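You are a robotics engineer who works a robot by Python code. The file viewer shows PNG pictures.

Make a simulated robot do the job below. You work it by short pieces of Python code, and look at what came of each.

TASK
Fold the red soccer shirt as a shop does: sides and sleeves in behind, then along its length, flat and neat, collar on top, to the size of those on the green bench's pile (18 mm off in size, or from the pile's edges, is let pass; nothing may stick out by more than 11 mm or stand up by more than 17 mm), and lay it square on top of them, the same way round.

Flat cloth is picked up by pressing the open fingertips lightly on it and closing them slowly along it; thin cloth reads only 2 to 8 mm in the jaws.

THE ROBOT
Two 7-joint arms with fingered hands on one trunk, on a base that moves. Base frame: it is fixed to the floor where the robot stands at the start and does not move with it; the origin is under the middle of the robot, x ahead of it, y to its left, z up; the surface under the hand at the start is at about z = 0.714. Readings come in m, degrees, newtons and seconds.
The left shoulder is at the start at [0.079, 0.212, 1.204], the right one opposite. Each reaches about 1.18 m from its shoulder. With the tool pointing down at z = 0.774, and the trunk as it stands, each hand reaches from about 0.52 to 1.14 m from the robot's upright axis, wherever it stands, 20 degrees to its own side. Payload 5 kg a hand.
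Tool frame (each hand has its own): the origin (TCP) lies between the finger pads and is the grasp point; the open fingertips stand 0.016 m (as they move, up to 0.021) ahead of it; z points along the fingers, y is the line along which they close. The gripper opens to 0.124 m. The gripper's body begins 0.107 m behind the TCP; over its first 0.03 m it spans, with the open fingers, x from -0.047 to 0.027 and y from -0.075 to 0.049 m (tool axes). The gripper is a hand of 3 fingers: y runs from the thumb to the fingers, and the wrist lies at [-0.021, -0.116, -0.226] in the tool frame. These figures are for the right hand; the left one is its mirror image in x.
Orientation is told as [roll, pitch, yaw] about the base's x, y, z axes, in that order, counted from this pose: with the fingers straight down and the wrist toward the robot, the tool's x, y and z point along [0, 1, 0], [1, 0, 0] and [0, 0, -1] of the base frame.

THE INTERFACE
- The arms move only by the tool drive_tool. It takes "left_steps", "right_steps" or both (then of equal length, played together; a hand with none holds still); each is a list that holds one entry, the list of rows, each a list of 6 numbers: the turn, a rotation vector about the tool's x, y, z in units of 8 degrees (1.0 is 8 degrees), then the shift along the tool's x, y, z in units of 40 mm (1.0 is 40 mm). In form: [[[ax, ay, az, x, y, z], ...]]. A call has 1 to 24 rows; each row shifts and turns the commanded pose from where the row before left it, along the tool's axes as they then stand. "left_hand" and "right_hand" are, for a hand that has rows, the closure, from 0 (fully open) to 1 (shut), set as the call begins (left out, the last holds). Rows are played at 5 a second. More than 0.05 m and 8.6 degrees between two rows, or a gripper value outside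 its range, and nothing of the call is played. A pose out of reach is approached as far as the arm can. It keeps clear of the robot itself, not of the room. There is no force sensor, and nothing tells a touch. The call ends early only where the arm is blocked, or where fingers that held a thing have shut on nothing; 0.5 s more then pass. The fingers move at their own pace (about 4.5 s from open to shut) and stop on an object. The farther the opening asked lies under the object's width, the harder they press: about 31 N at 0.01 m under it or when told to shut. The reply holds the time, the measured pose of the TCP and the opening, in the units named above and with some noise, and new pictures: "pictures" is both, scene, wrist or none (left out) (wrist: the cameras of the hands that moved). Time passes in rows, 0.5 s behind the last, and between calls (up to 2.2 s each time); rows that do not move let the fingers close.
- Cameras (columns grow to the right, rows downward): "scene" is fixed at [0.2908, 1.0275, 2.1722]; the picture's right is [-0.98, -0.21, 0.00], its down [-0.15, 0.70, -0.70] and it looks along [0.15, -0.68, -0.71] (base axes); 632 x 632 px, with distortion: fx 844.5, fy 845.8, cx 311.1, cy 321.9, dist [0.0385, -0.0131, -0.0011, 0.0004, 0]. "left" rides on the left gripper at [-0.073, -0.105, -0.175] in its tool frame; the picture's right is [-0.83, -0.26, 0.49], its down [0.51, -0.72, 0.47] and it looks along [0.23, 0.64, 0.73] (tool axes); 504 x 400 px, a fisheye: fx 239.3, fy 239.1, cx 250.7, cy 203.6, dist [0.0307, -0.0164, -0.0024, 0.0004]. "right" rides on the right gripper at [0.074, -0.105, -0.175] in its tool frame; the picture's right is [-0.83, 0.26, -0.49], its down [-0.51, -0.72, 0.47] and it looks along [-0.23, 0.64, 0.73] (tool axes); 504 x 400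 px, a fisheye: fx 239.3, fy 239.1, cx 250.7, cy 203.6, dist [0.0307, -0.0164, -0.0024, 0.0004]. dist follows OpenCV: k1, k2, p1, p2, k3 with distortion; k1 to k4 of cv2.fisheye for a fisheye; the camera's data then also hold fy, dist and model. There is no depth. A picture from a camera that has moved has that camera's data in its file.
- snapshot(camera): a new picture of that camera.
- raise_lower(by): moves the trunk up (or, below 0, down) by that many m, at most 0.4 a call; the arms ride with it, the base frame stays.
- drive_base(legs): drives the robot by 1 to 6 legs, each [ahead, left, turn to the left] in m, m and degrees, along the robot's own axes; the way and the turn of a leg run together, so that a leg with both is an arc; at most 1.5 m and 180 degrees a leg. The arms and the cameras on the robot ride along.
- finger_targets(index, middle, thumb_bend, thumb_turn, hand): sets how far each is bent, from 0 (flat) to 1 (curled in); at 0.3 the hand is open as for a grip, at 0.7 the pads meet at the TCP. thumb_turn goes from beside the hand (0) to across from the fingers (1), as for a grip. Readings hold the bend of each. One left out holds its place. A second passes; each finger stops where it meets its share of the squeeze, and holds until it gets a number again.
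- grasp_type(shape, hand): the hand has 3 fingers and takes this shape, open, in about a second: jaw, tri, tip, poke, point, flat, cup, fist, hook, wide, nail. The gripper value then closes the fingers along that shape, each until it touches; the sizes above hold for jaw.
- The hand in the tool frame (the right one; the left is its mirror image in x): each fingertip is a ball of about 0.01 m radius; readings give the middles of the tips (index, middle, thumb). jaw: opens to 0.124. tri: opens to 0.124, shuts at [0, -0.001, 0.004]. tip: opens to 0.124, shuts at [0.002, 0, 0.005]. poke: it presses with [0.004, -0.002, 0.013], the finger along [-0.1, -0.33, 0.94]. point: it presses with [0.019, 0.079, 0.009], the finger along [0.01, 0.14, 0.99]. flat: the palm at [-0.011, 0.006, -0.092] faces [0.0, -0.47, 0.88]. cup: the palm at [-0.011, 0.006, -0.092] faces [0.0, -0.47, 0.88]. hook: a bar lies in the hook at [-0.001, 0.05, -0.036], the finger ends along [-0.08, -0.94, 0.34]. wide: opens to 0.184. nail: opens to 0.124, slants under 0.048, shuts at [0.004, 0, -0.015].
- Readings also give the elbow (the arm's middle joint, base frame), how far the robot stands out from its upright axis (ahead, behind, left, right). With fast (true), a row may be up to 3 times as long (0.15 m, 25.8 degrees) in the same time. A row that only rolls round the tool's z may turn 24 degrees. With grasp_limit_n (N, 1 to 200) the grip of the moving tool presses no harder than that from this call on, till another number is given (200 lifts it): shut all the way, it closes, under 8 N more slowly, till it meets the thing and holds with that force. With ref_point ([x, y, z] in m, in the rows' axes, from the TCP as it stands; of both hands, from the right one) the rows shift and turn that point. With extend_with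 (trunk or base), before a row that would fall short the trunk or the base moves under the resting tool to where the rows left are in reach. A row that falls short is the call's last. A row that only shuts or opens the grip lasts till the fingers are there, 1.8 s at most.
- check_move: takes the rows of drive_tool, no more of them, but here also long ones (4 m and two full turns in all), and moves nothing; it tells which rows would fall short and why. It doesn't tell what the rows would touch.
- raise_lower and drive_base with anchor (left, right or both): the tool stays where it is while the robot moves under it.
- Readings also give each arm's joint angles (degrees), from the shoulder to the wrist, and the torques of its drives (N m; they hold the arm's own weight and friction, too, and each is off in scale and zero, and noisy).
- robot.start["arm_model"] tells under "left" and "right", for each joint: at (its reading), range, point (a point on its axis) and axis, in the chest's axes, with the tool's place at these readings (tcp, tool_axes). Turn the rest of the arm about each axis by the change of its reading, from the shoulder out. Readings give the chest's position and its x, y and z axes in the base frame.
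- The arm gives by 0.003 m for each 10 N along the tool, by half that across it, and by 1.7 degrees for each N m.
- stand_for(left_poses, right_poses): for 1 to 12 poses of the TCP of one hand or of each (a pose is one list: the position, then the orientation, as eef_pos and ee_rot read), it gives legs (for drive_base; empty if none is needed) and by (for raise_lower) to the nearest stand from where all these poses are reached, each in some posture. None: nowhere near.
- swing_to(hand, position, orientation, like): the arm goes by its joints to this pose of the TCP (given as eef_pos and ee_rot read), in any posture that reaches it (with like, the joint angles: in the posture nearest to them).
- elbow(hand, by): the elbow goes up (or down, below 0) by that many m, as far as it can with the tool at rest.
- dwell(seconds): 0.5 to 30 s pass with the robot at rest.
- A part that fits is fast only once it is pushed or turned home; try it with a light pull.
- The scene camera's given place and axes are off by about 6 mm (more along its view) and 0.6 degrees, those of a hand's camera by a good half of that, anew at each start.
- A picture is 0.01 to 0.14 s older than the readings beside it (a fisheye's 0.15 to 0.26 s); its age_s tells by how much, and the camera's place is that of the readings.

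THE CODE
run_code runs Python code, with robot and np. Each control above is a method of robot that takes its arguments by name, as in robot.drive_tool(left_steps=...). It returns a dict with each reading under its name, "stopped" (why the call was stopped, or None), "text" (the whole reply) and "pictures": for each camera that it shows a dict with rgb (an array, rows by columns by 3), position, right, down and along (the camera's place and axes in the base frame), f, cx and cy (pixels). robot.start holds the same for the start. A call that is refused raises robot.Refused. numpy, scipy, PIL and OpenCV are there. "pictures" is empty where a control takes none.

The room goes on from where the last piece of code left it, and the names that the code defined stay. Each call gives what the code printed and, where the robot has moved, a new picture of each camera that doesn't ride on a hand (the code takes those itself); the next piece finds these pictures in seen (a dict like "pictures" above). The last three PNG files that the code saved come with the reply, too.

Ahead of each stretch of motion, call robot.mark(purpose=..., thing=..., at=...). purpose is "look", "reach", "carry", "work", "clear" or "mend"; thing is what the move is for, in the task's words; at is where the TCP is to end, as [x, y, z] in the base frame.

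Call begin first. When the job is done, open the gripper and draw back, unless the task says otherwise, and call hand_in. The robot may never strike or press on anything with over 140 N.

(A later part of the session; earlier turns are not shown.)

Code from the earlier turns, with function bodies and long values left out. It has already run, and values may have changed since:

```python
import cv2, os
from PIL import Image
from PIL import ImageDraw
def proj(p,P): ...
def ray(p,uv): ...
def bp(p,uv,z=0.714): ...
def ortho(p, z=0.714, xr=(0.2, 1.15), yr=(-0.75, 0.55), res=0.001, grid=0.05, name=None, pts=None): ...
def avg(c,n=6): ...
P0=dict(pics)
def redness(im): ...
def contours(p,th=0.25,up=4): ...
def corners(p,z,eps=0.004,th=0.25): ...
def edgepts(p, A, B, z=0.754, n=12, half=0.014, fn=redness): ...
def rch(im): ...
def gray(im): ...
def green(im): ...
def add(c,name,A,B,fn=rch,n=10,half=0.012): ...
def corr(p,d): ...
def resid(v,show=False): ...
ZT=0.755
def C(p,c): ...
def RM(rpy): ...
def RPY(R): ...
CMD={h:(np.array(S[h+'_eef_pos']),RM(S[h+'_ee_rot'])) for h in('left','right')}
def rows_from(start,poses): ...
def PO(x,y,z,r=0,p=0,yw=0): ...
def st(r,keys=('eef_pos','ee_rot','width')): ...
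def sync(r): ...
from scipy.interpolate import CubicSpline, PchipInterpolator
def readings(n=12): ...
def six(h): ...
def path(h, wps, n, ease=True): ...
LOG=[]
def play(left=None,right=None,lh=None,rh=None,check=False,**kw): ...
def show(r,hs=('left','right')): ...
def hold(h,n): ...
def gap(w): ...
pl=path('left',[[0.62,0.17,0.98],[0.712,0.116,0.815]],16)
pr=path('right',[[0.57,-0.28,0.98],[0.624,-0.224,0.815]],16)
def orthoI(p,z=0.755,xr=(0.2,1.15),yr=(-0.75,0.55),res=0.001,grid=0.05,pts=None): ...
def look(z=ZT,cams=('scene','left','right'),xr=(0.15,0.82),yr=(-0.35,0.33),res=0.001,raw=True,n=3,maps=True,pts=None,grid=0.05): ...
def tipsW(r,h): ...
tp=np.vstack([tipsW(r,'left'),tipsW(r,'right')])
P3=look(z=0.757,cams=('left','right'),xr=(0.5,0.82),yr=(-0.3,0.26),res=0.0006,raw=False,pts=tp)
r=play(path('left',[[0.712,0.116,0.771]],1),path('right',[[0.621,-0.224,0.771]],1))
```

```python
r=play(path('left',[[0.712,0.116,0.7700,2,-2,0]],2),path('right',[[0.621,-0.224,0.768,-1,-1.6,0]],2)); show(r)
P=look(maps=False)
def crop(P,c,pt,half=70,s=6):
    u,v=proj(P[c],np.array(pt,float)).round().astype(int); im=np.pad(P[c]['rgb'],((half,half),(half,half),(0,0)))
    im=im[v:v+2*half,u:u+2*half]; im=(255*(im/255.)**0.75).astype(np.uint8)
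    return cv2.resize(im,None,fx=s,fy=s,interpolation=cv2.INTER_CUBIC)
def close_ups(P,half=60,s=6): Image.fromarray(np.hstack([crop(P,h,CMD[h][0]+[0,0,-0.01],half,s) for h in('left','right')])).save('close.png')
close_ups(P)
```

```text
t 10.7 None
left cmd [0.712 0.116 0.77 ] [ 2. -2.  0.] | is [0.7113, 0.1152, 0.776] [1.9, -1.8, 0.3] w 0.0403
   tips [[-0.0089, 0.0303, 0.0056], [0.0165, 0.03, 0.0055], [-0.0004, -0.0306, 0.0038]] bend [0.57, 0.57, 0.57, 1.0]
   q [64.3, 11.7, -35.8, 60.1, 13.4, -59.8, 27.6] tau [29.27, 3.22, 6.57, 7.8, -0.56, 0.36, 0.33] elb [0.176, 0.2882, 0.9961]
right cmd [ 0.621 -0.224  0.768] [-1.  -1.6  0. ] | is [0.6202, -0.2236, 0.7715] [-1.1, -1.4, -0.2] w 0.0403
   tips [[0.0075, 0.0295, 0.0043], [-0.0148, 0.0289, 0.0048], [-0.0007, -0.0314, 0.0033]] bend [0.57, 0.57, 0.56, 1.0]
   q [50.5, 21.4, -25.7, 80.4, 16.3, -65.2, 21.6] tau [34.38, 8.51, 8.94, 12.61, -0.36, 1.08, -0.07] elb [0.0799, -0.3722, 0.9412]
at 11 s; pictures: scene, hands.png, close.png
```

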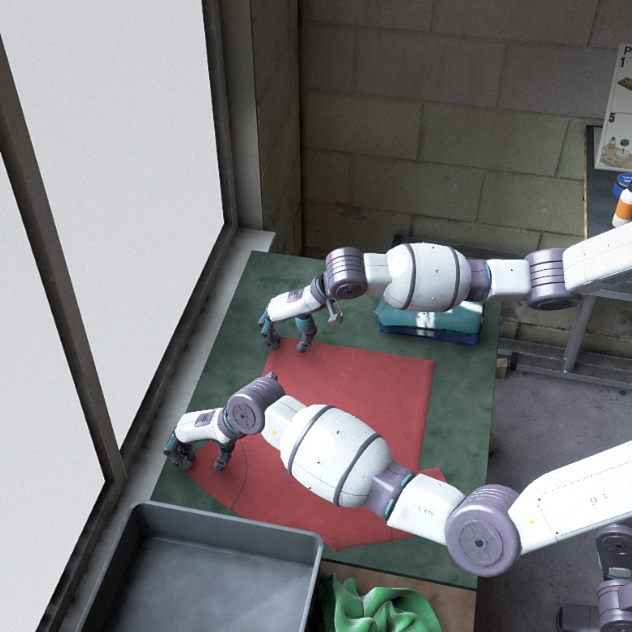

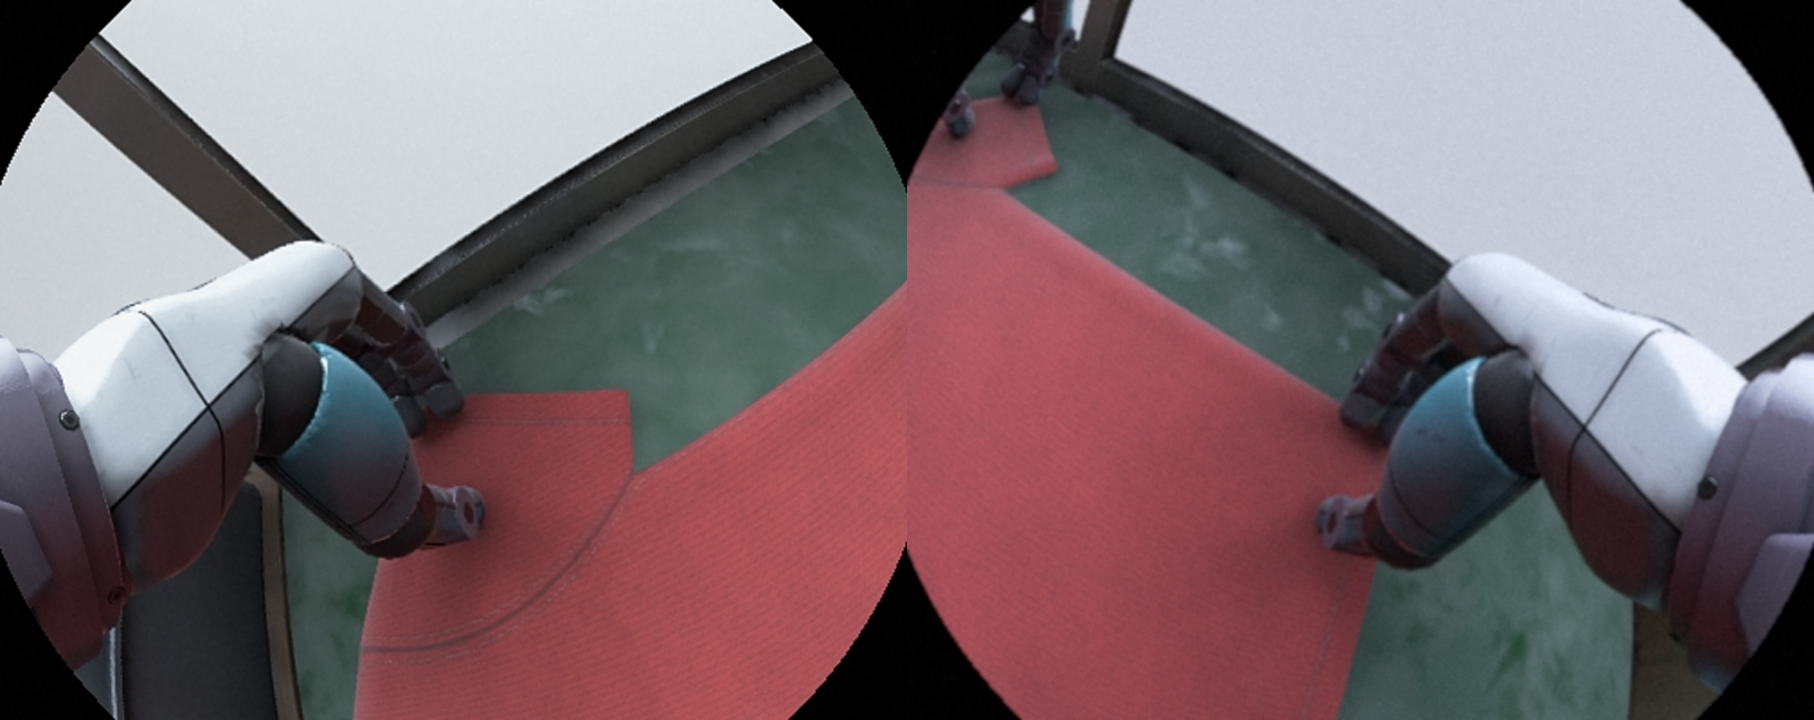

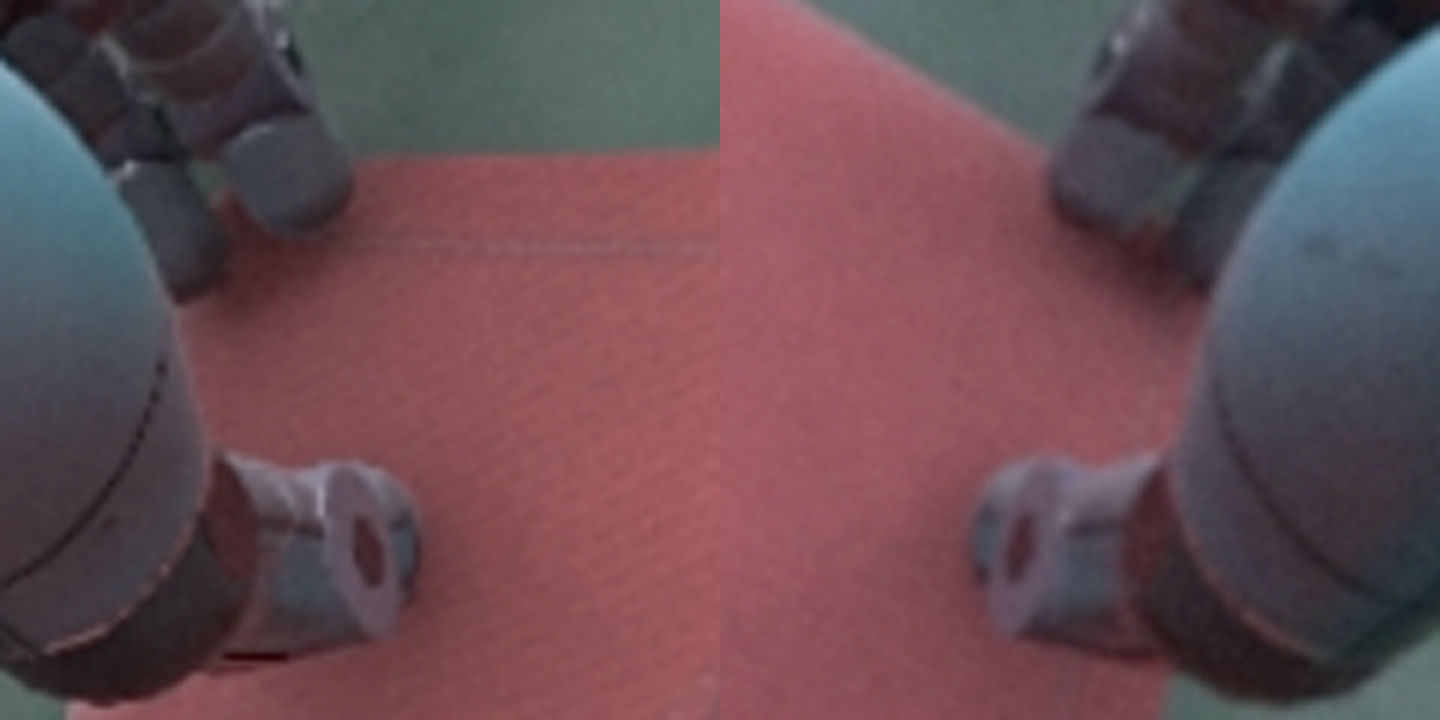

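```python
robot.mark(purpose='work',thing='red soccer shirt, pinch the far side',at=[0.697,0.116,0.771])
pl=np.vstack([path('left',[[0.697,0.116,0.7705,1,-1.5,0]],7,ease=False)]); pl=np.vstack([pl,pl[-1:],pl[-1:]])
pr=np.vstack([path('right',[[0.606,-0.224,0.7672,-1,-1.6,0]],7,ease=False)]); pr=np.vstack([pr,pr[-1:],pr[-1:]])
r=play(pl,pr,1.0,1.0); show(r)
P=look(maps=False); close_ups(P)
```

```text
t 13.0 None
left cmd [0.697  0.116  0.7705] [ 1.  -1.5  0. ] | is [0.6963, 0.1156, 0.7751] [0.8, -1.8, -0.2] w 0.0
   tips [[-0.0099, 0.0027, 0.0051], [0.0145, 0.0039, 0.0042], [0.0005, -0.0073, 0.0042]] bend [0.71, 0.71, 0.7, 1.0]
   q [62.3, 13.0, -35.3, 63.9, 14.2, -60.6, 27.7] tau [30.19, 4.03, 7.48, 8.56, -0.52, 0.75, 0.33] elb [0.1631, 0.2989, 0.985]
right cmd [ 0.606  -0.224   0.7672] [-1.  -1.6  0. ] | is [0.6059, -0.2229, 0.7713] [-1.1, -1.5, -0.2] w 0.0
   tips [[0.0092, 0.0028, 0.0053], [-0.0147, 0.0039, 0.0051], [-0.0014, -0.0097, 0.0043]] bend [0.7, 0.71, 0.7, 1.0]
   q [48.8, 22.1, -25.4, 83.2, 16.0, -65.9, 22.3] tau [31.84, 9.12, 9.18, 12.84, -0.41, 0.95, -0.01] elb [0.0681, -0.378, 0.9349]
at 14 s; pictures: scene, hands.png, close.png
```

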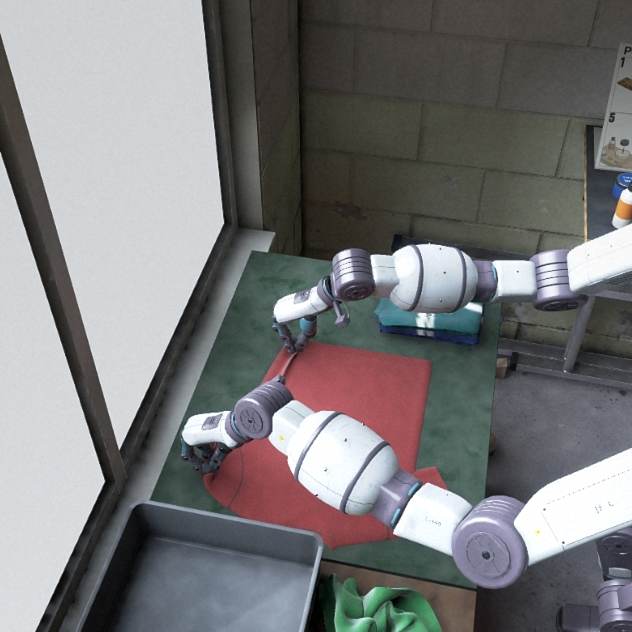

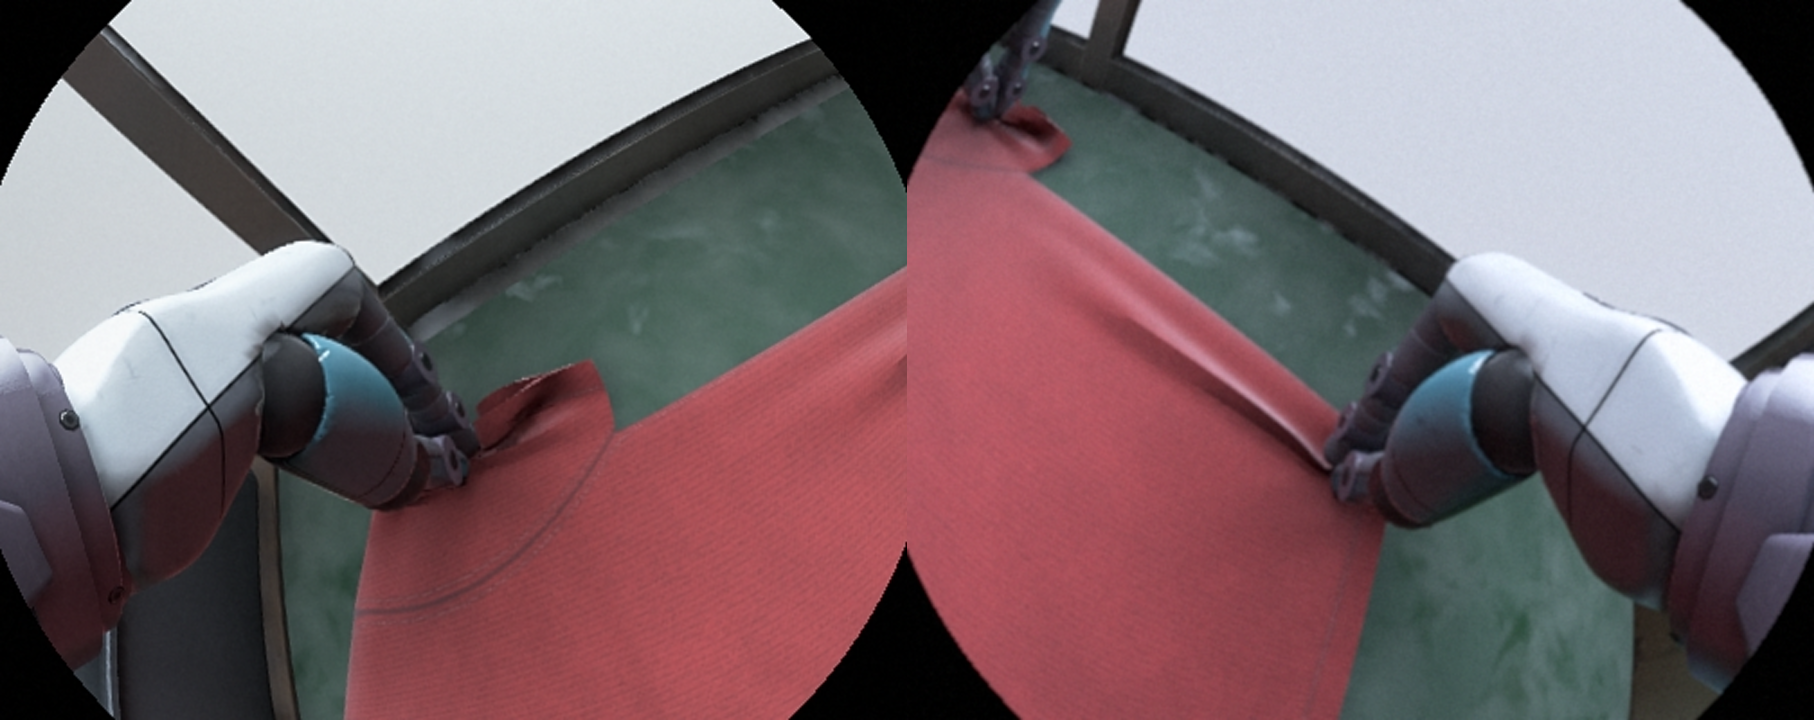

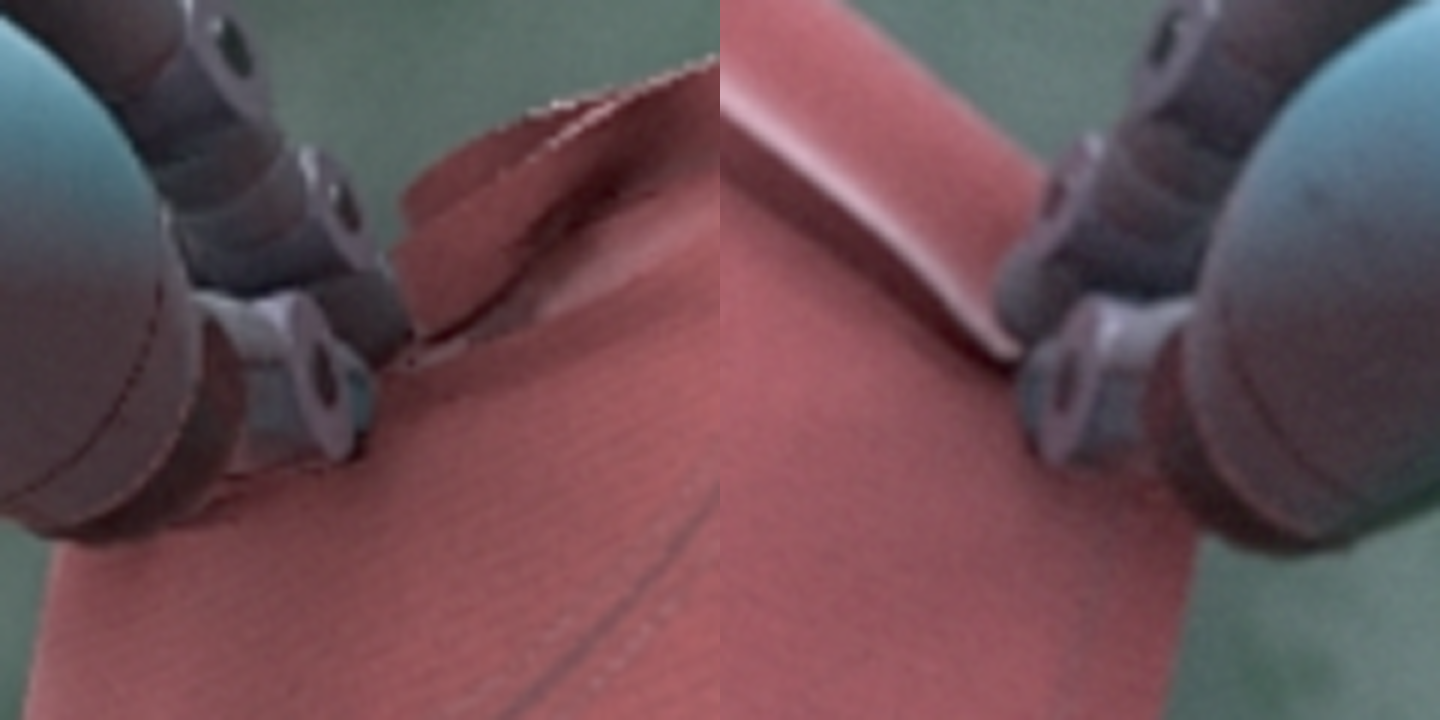

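```python
P=look(z=0.757,raw=False,xr=(0.15,0.82),yr=(-0.32,0.3),pts=[CMD['left'][0],CMD['right'][0]])
s_=P['scene']
for A,B in[((0.298,-0.24),(0.298,-0.2)),((0.298,-0.1),(0.298,-0.02)),((0.32,-0.252),(0.36,-0.252)),((0.45,-0.252),(0.5,-0.252))]:
    print(bp(s_,edgepts(s_,A,B,z=0.757,fn=rch,half=0.02),0.757).mean(0), bp(C(P0['scene'],'scene'),edgepts(C(P0['scene'],'scene'),A,B,z=0.757,fn=rch,half=0.02),0.757).mean(0))
```

```text
[ 0.3008 -0.2201  0.757 ] [ 0.296  -0.2201  0.757 ]
[ 0.3012 -0.0601  0.757 ] [ 0.2955 -0.0601  0.757 ]
[ 0.34   -0.2523  0.757 ] [ 0.34   -0.2529  0.757 ]
[ 0.475  -0.2522  0.757 ] [ 0.475  -0.2522  0.757 ]
at 16 s; pictures: maps.png
```

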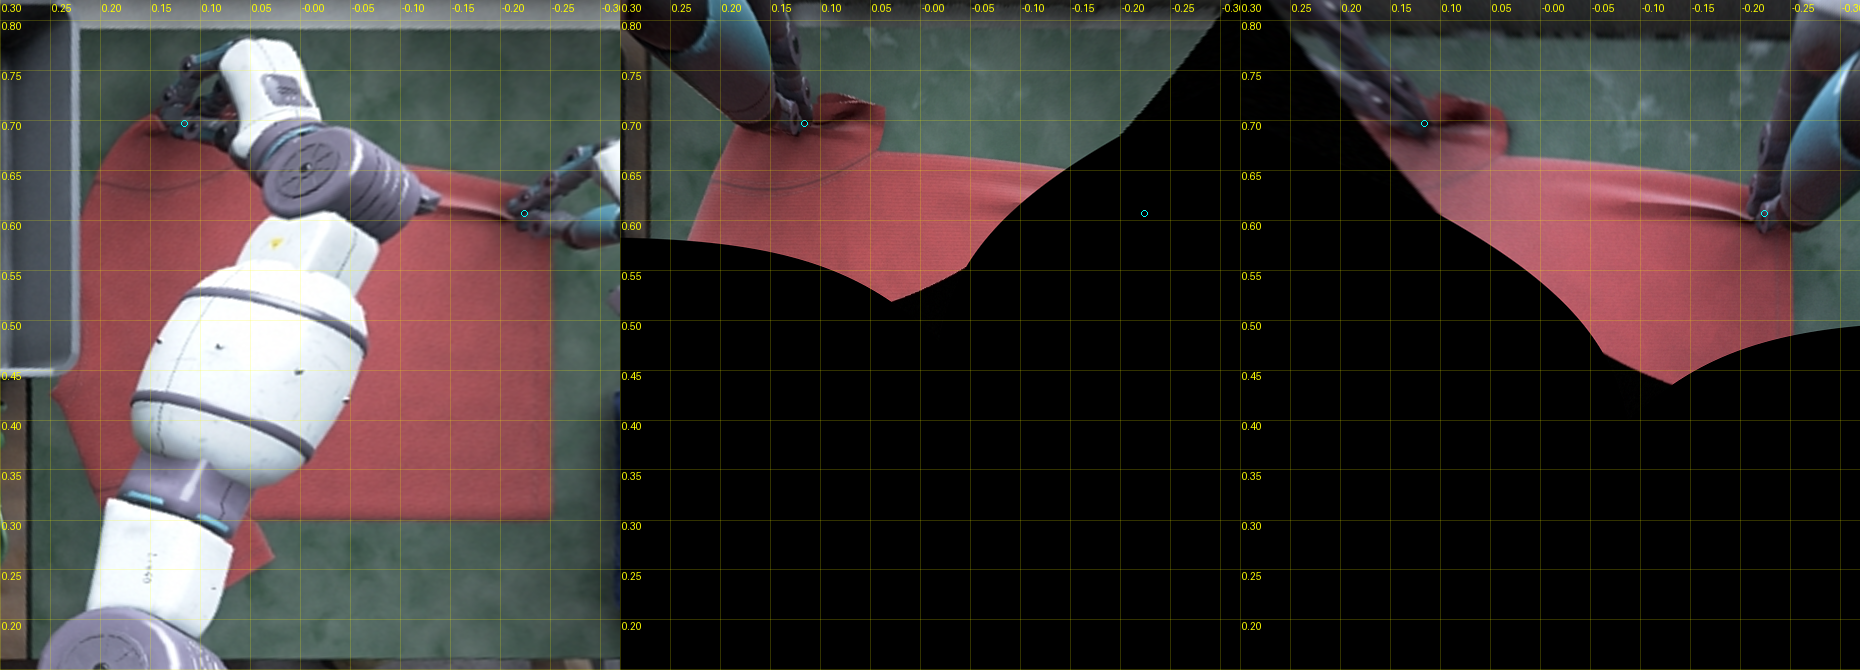

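```python
robot.mark(purpose='work',thing='red soccer shirt, fold the far side and sleeve in',at=[0.46,0.116,0.785])
pl=path('left',[[0.675,0.116,0.805,0,-3,0],[0.63,0.116,0.852,0,-8,0],[0.575,0.116,0.872,0,-14,0]],12)
pr=path('right',[[0.599,-0.224,0.783,0,-4,0],[0.588,-0.224,0.796,0,-10,0],[0.574,-0.224,0.801,0,-17,0]],12)
r=play(pl,pr); show(r)
P=look(maps=False); close_ups(P)
```

```text
t 19.1 None
left cmd [0.575 0.116 0.872] [  0. -14.   0.] | is [0.5745, 0.1159, 0.8734] [0.0, -14.3, 0.0] w 0.0
   tips [[-0.0092, 0.0025, 0.0047], [0.0146, 0.0042, 0.0042], [0.0016, -0.0051, 0.0033]] bend [0.7, 0.71, 0.7, 1.0]
   q [48.1, 23.3, -33.6, 101.4, 5.3, -69.7, 38.1] tau [25.67, 7.23, 12.22, 9.61, -0.68, 1.4, 0.35] elb [0.062, 0.3819, 0.9323]
right cmd [ 0.574 -0.224  0.801] [  0. -17.   0.] | is [0.5744, -0.2241, 0.8028] [0.3, -17.1, -0.2] w 0.0
   tips [[0.0092, 0.0028, 0.0053], [-0.0147, 0.0039, 0.0051], [-0.0012, -0.009, 0.0039]] bend [0.7, 0.71, 0.7, 1.0]
   q [38.2, 25.4, -22.4, 97.1, 7.3, -54.8, 28.9] tau [28.61, 11.13, 10.15, 14.66, -0.65, 1.59, 0.15] elb [-0.008, -0.405, 0.907]
at 20 s; pictures: scene, hands.png, close.png
```

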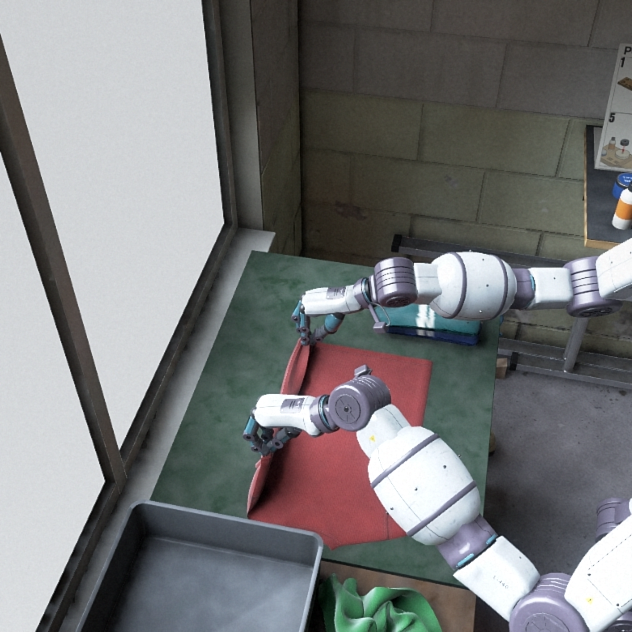

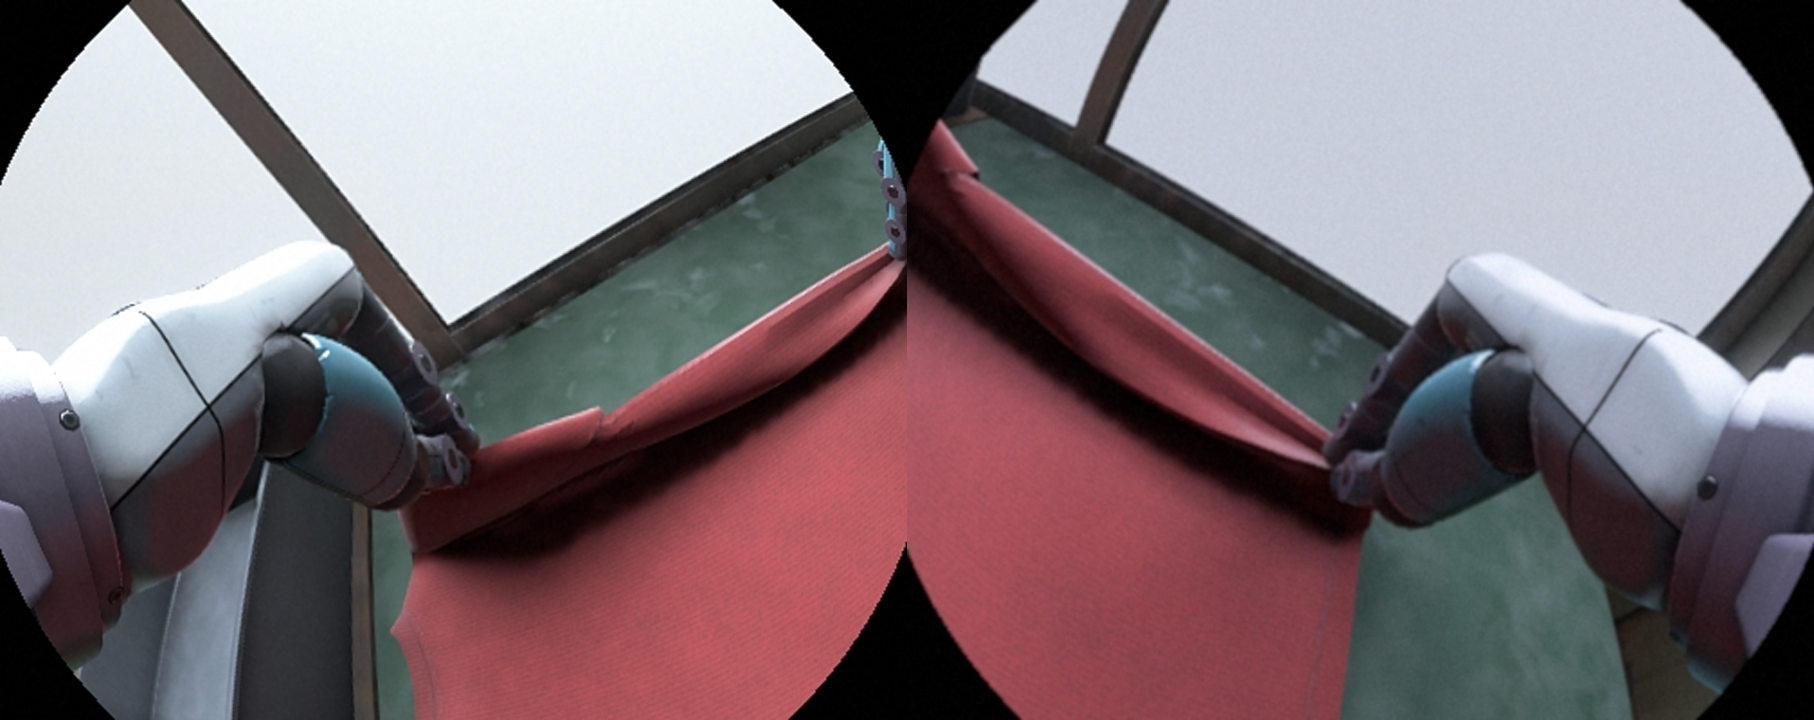

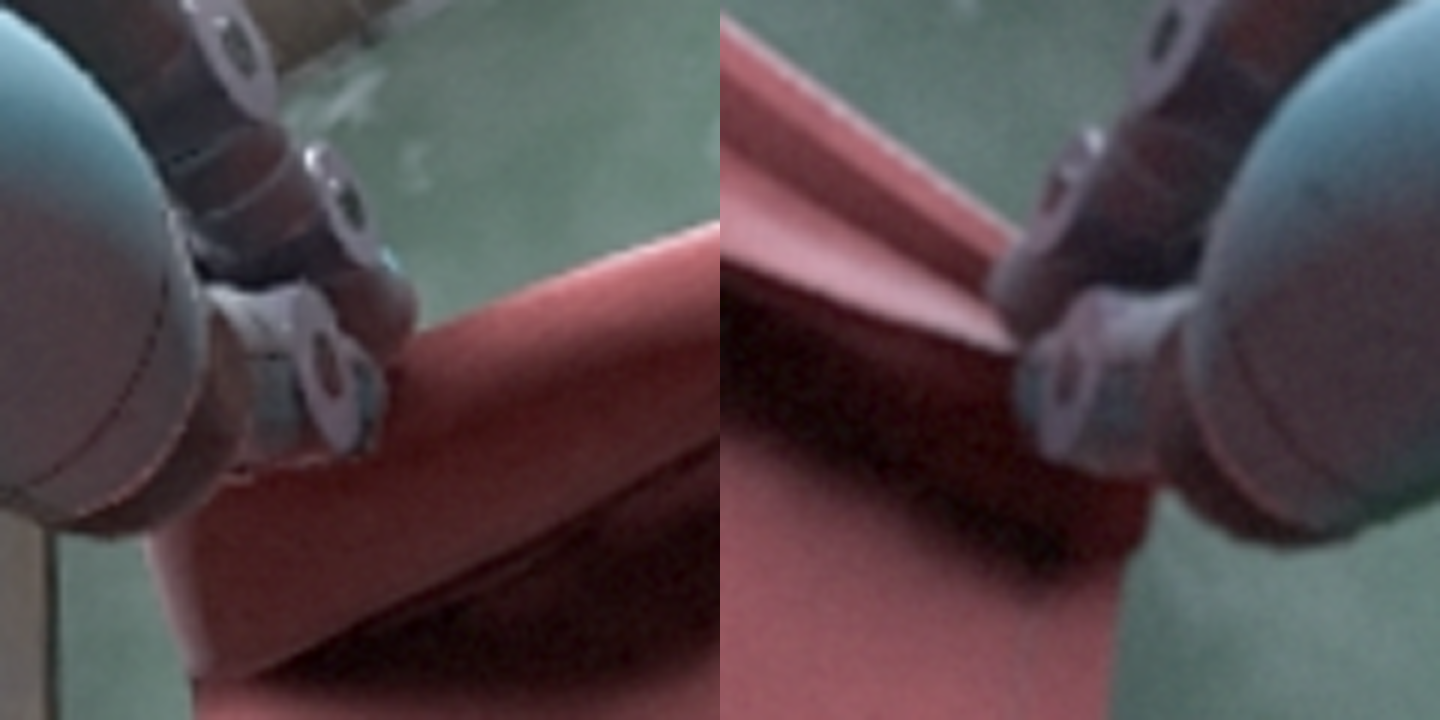

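```python
pl=path('left',[[0.52,0.116,0.850,0,-22,0],[0.475,0.116,0.812,0,-30,0],[0.458,0.116,0.792,0,-34,0]],12)
pr=path('right',[[0.558,-0.224,0.799,0,-25,0],[0.541,-0.224,0.794,0,-32,0],[0.532,-0.224,0.789,0,-35,0]],12)
play(pl,pr,check=True)
r=play(pl,pr); show(r)
P=look(z=0.765,xr=(0.25,0.7),yr=(-0.32,0.3),pts=[CMD['left'][0],CMD['right'][0]])
def scene_zoom(P,box=(170,250,510,590),s=3.5): 
    im=P['scene']['rgb'][box[1]:box[3],box[0]:box[2]]
    Image.fromarray(cv2.resize(im,None,fx=s,fy=s,interpolation=cv2.INTER_CUBIC)).save('zoom.png')
scene_zoom(P)
```

```text
left_steps max step 0.015 2.1
right_steps max step 0.005 1.9
['every row is in reach']
t 24.8 None
left cmd [0.458 0.116 0.792] [  0. -34.   0.] | is [0.4577, 0.1161, 0.7933] [-0.2, -34.1, -0.1] w 0.0
   tips [[-0.0092, 0.0025, 0.0047], [0.0157, 0.0013, 0.0029], [0.0026, -0.0046, 0.0028]] bend [0.7, 0.72, 0.7, 1.0]
   q [23.1, 25.4, -32.3, 111.7, -29.0, -47.0, 56.0] tau [14.6, 8.29, 7.2, 11.95, -0.78, 1.2, 0.37] elb [-0.1199, 0.399, 0.874]
right cmd [ 0.532 -0.224  0.789] [  0. -35.   0.] | is [0.5324, -0.2234, 0.7905] [0.0, -34.9, -0.1] w 0.0
   tips [[0.0079, 0.0022, 0.0055], [-0.0147, 0.0039, 0.0051], [-0.0012, -0.009, 0.0039]] bend [0.7, 0.71, 0.7, 1.0]
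   q [23.8, 21.3, -15.7, 102.6, -12.3, -33.8, 35.7] tau [21.58, 9.52, 8.14, 15.55, -0.59, 1.47, 0.13] elb [-0.112, -0.3771, 0.8659]
at 25 s; pictures: scene, maps.png, hands.png, zoom.png
```

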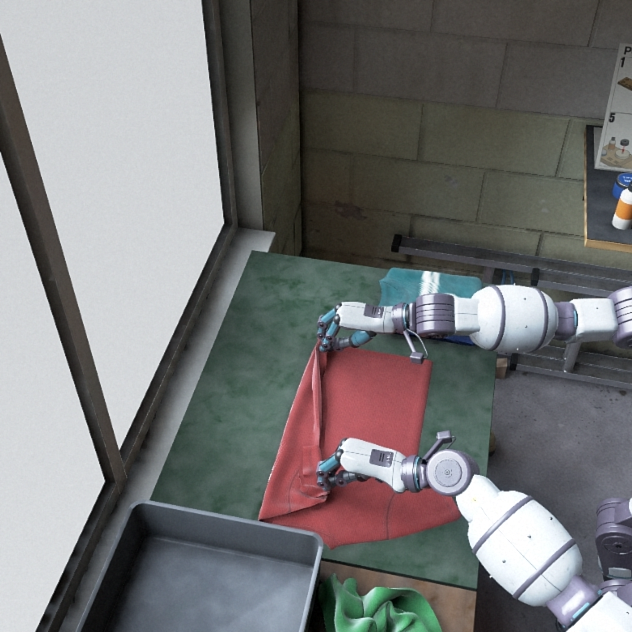

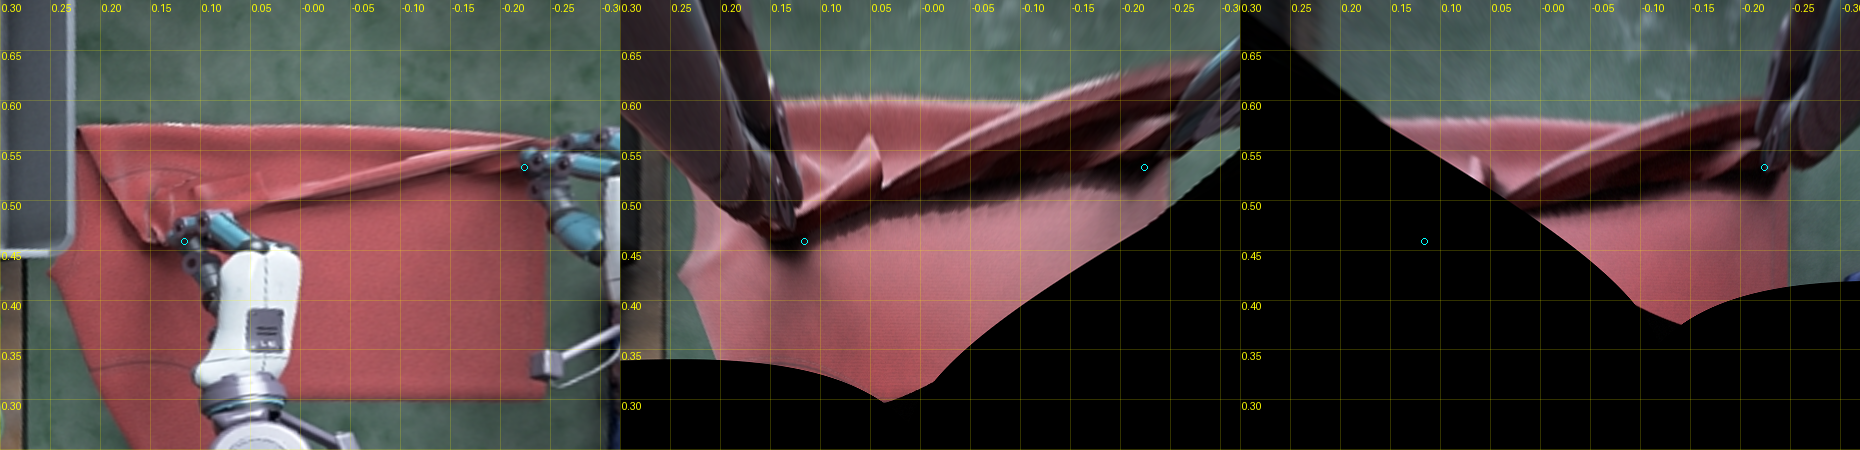

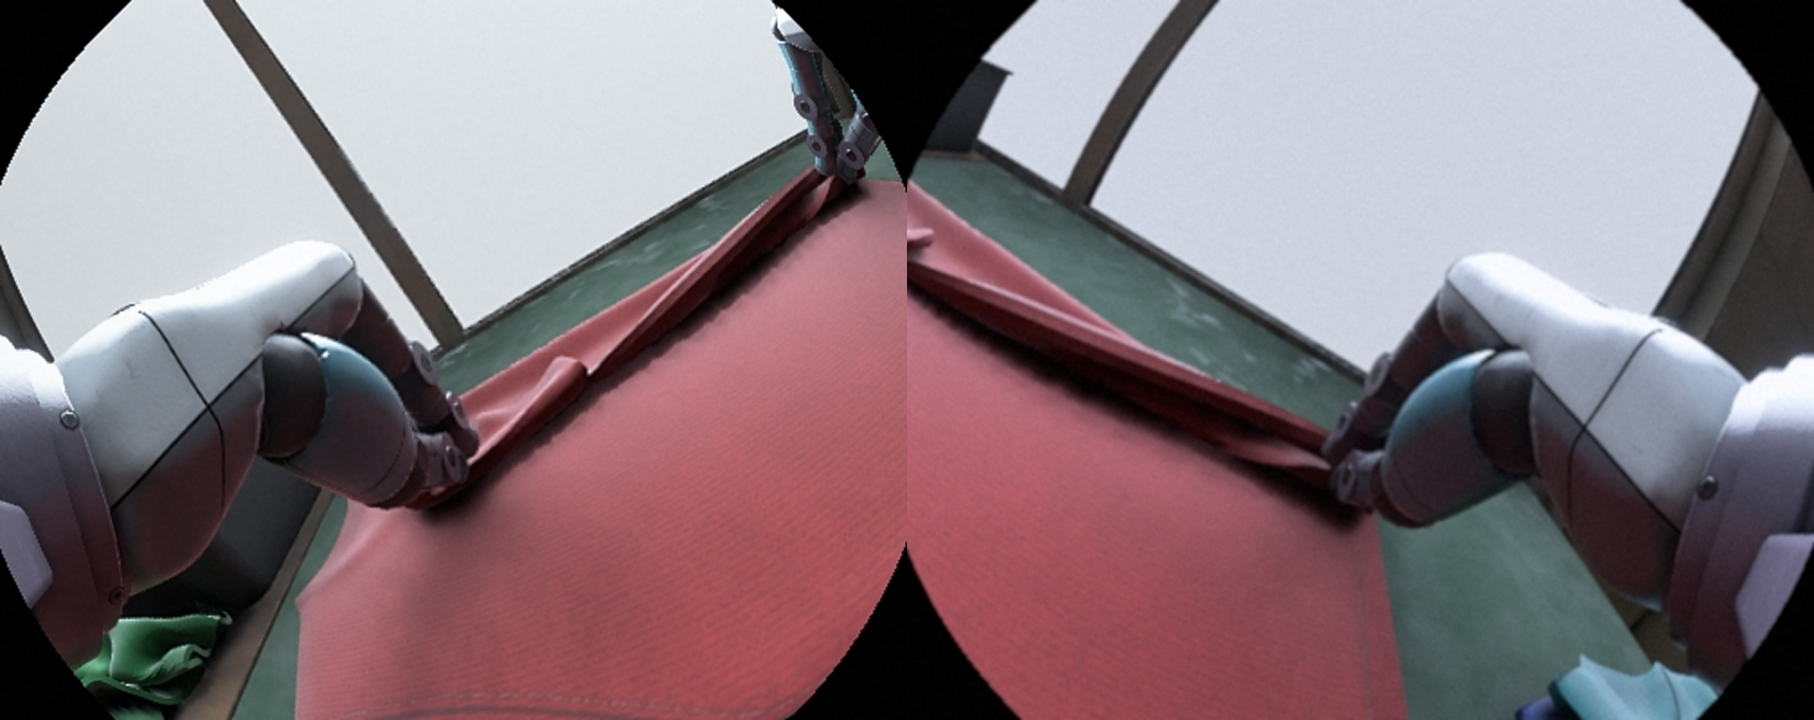

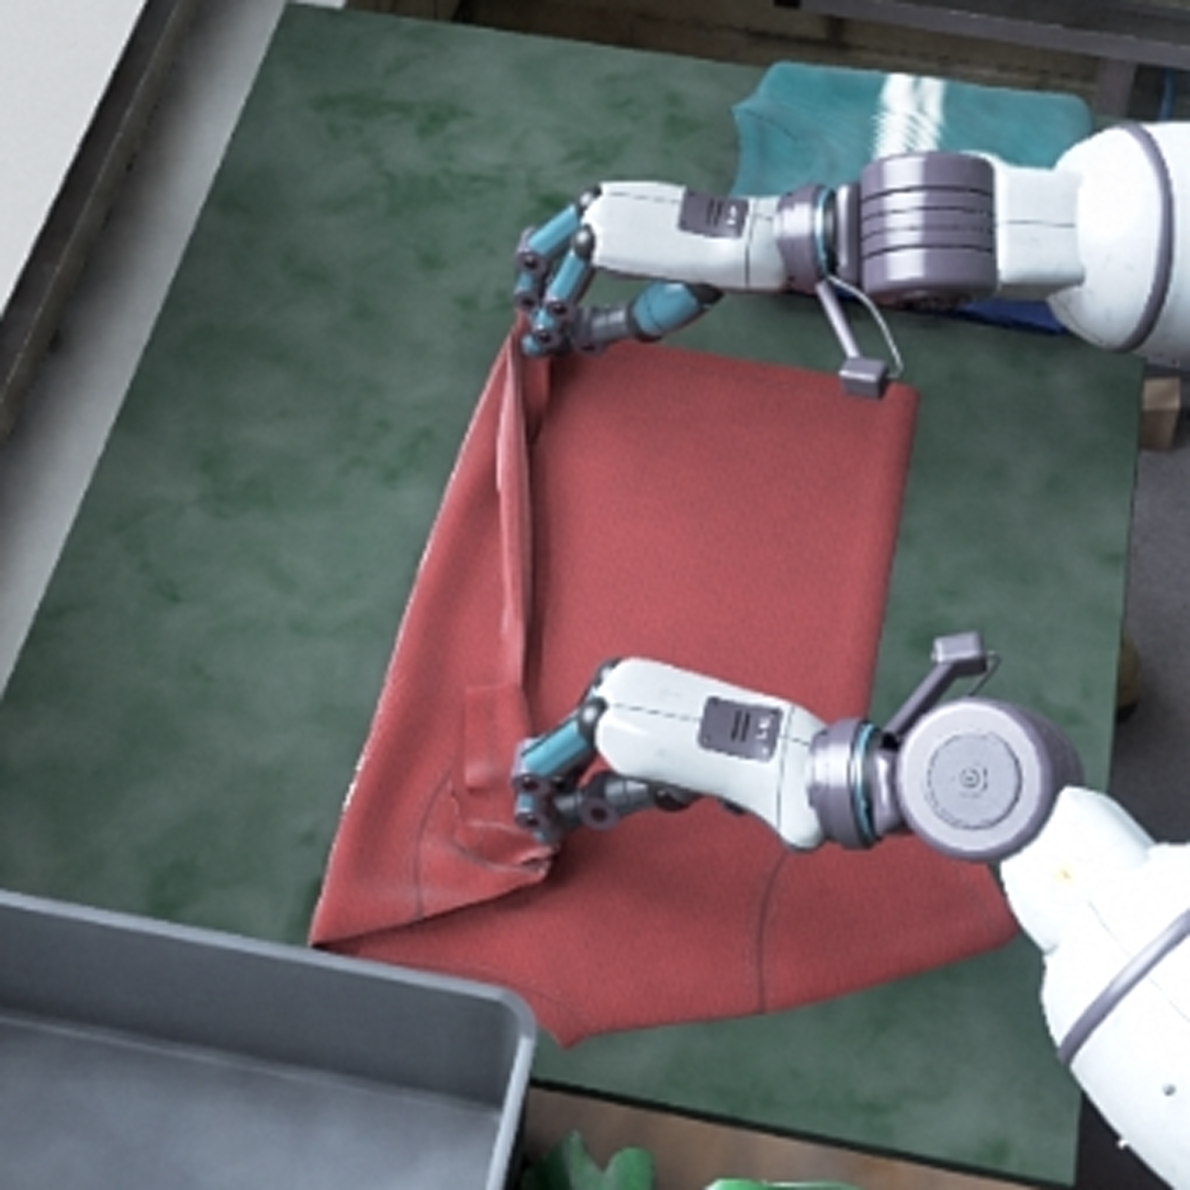

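```python
r=play(path('left',[[0.466,0.116,0.789,0,-34,0]],3),path('right',[[0.537,-0.224,0.785,0,-35,0]],3))
robot.mark(purpose='clear',thing='red soccer shirt, let go of the far side',at=[0.455,0.116,0.80])
r=play(path('left',[[0.458,0.116,0.797,0,-32,0]],7),path('right',[[0.527,-0.224,0.793,0,-33,0]],7),gap(0.038),gap(0.038)); show(r)
P=look(z=0.765,xr=(0.25,0.7),yr=(-0.32,0.3),pts=[CMD['left'][0],CMD['right'][0]]); scene_zoom(P)
```

```text
t 30.3 None
left cmd [0.458 0.116 0.797] [  0. -32.   0.] | is [0.4578, 0.1165, 0.798] [-0.2, -32.4, -0.1] w 0.0384
   tips [[-0.0091, 0.0288, 0.0046], [0.0158, 0.0277, 0.0045], [0.0004, -0.0301, 0.0036]] bend [0.58, 0.58, 0.58, 1.0]
   q [24.1, 25.8, -32.4, 112.5, -25.8, -49.2, 54.0] tau [14.68, 8.76, 8.39, 11.97, -0.91, 1.26, 0.38] elb [-0.1128, 0.4029, 0.8759]
right cmd [ 0.527 -0.224  0.793] [  0. -33.   0.] | is [0.5278, -0.2236, 0.7936] [0.2, -32.9, -0.2] w 0.0384
   tips [[0.0088, 0.029, 0.0042], [-0.0148, 0.0292, 0.0055], [-0.0003, -0.0294, 0.003]] bend [0.58, 0.58, 0.58, 1.0]
   q [24.2, 22.4, -16.4, 103.8, -10.0, -36.9, 35.0] tau [21.26, 10.92, 7.78, 15.54, -0.51, 1.62, 0.11] elb [-0.109, -0.3851, 0.869]
at 30 s; pictures: scene, maps.png, hands.png, zoom.png
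```

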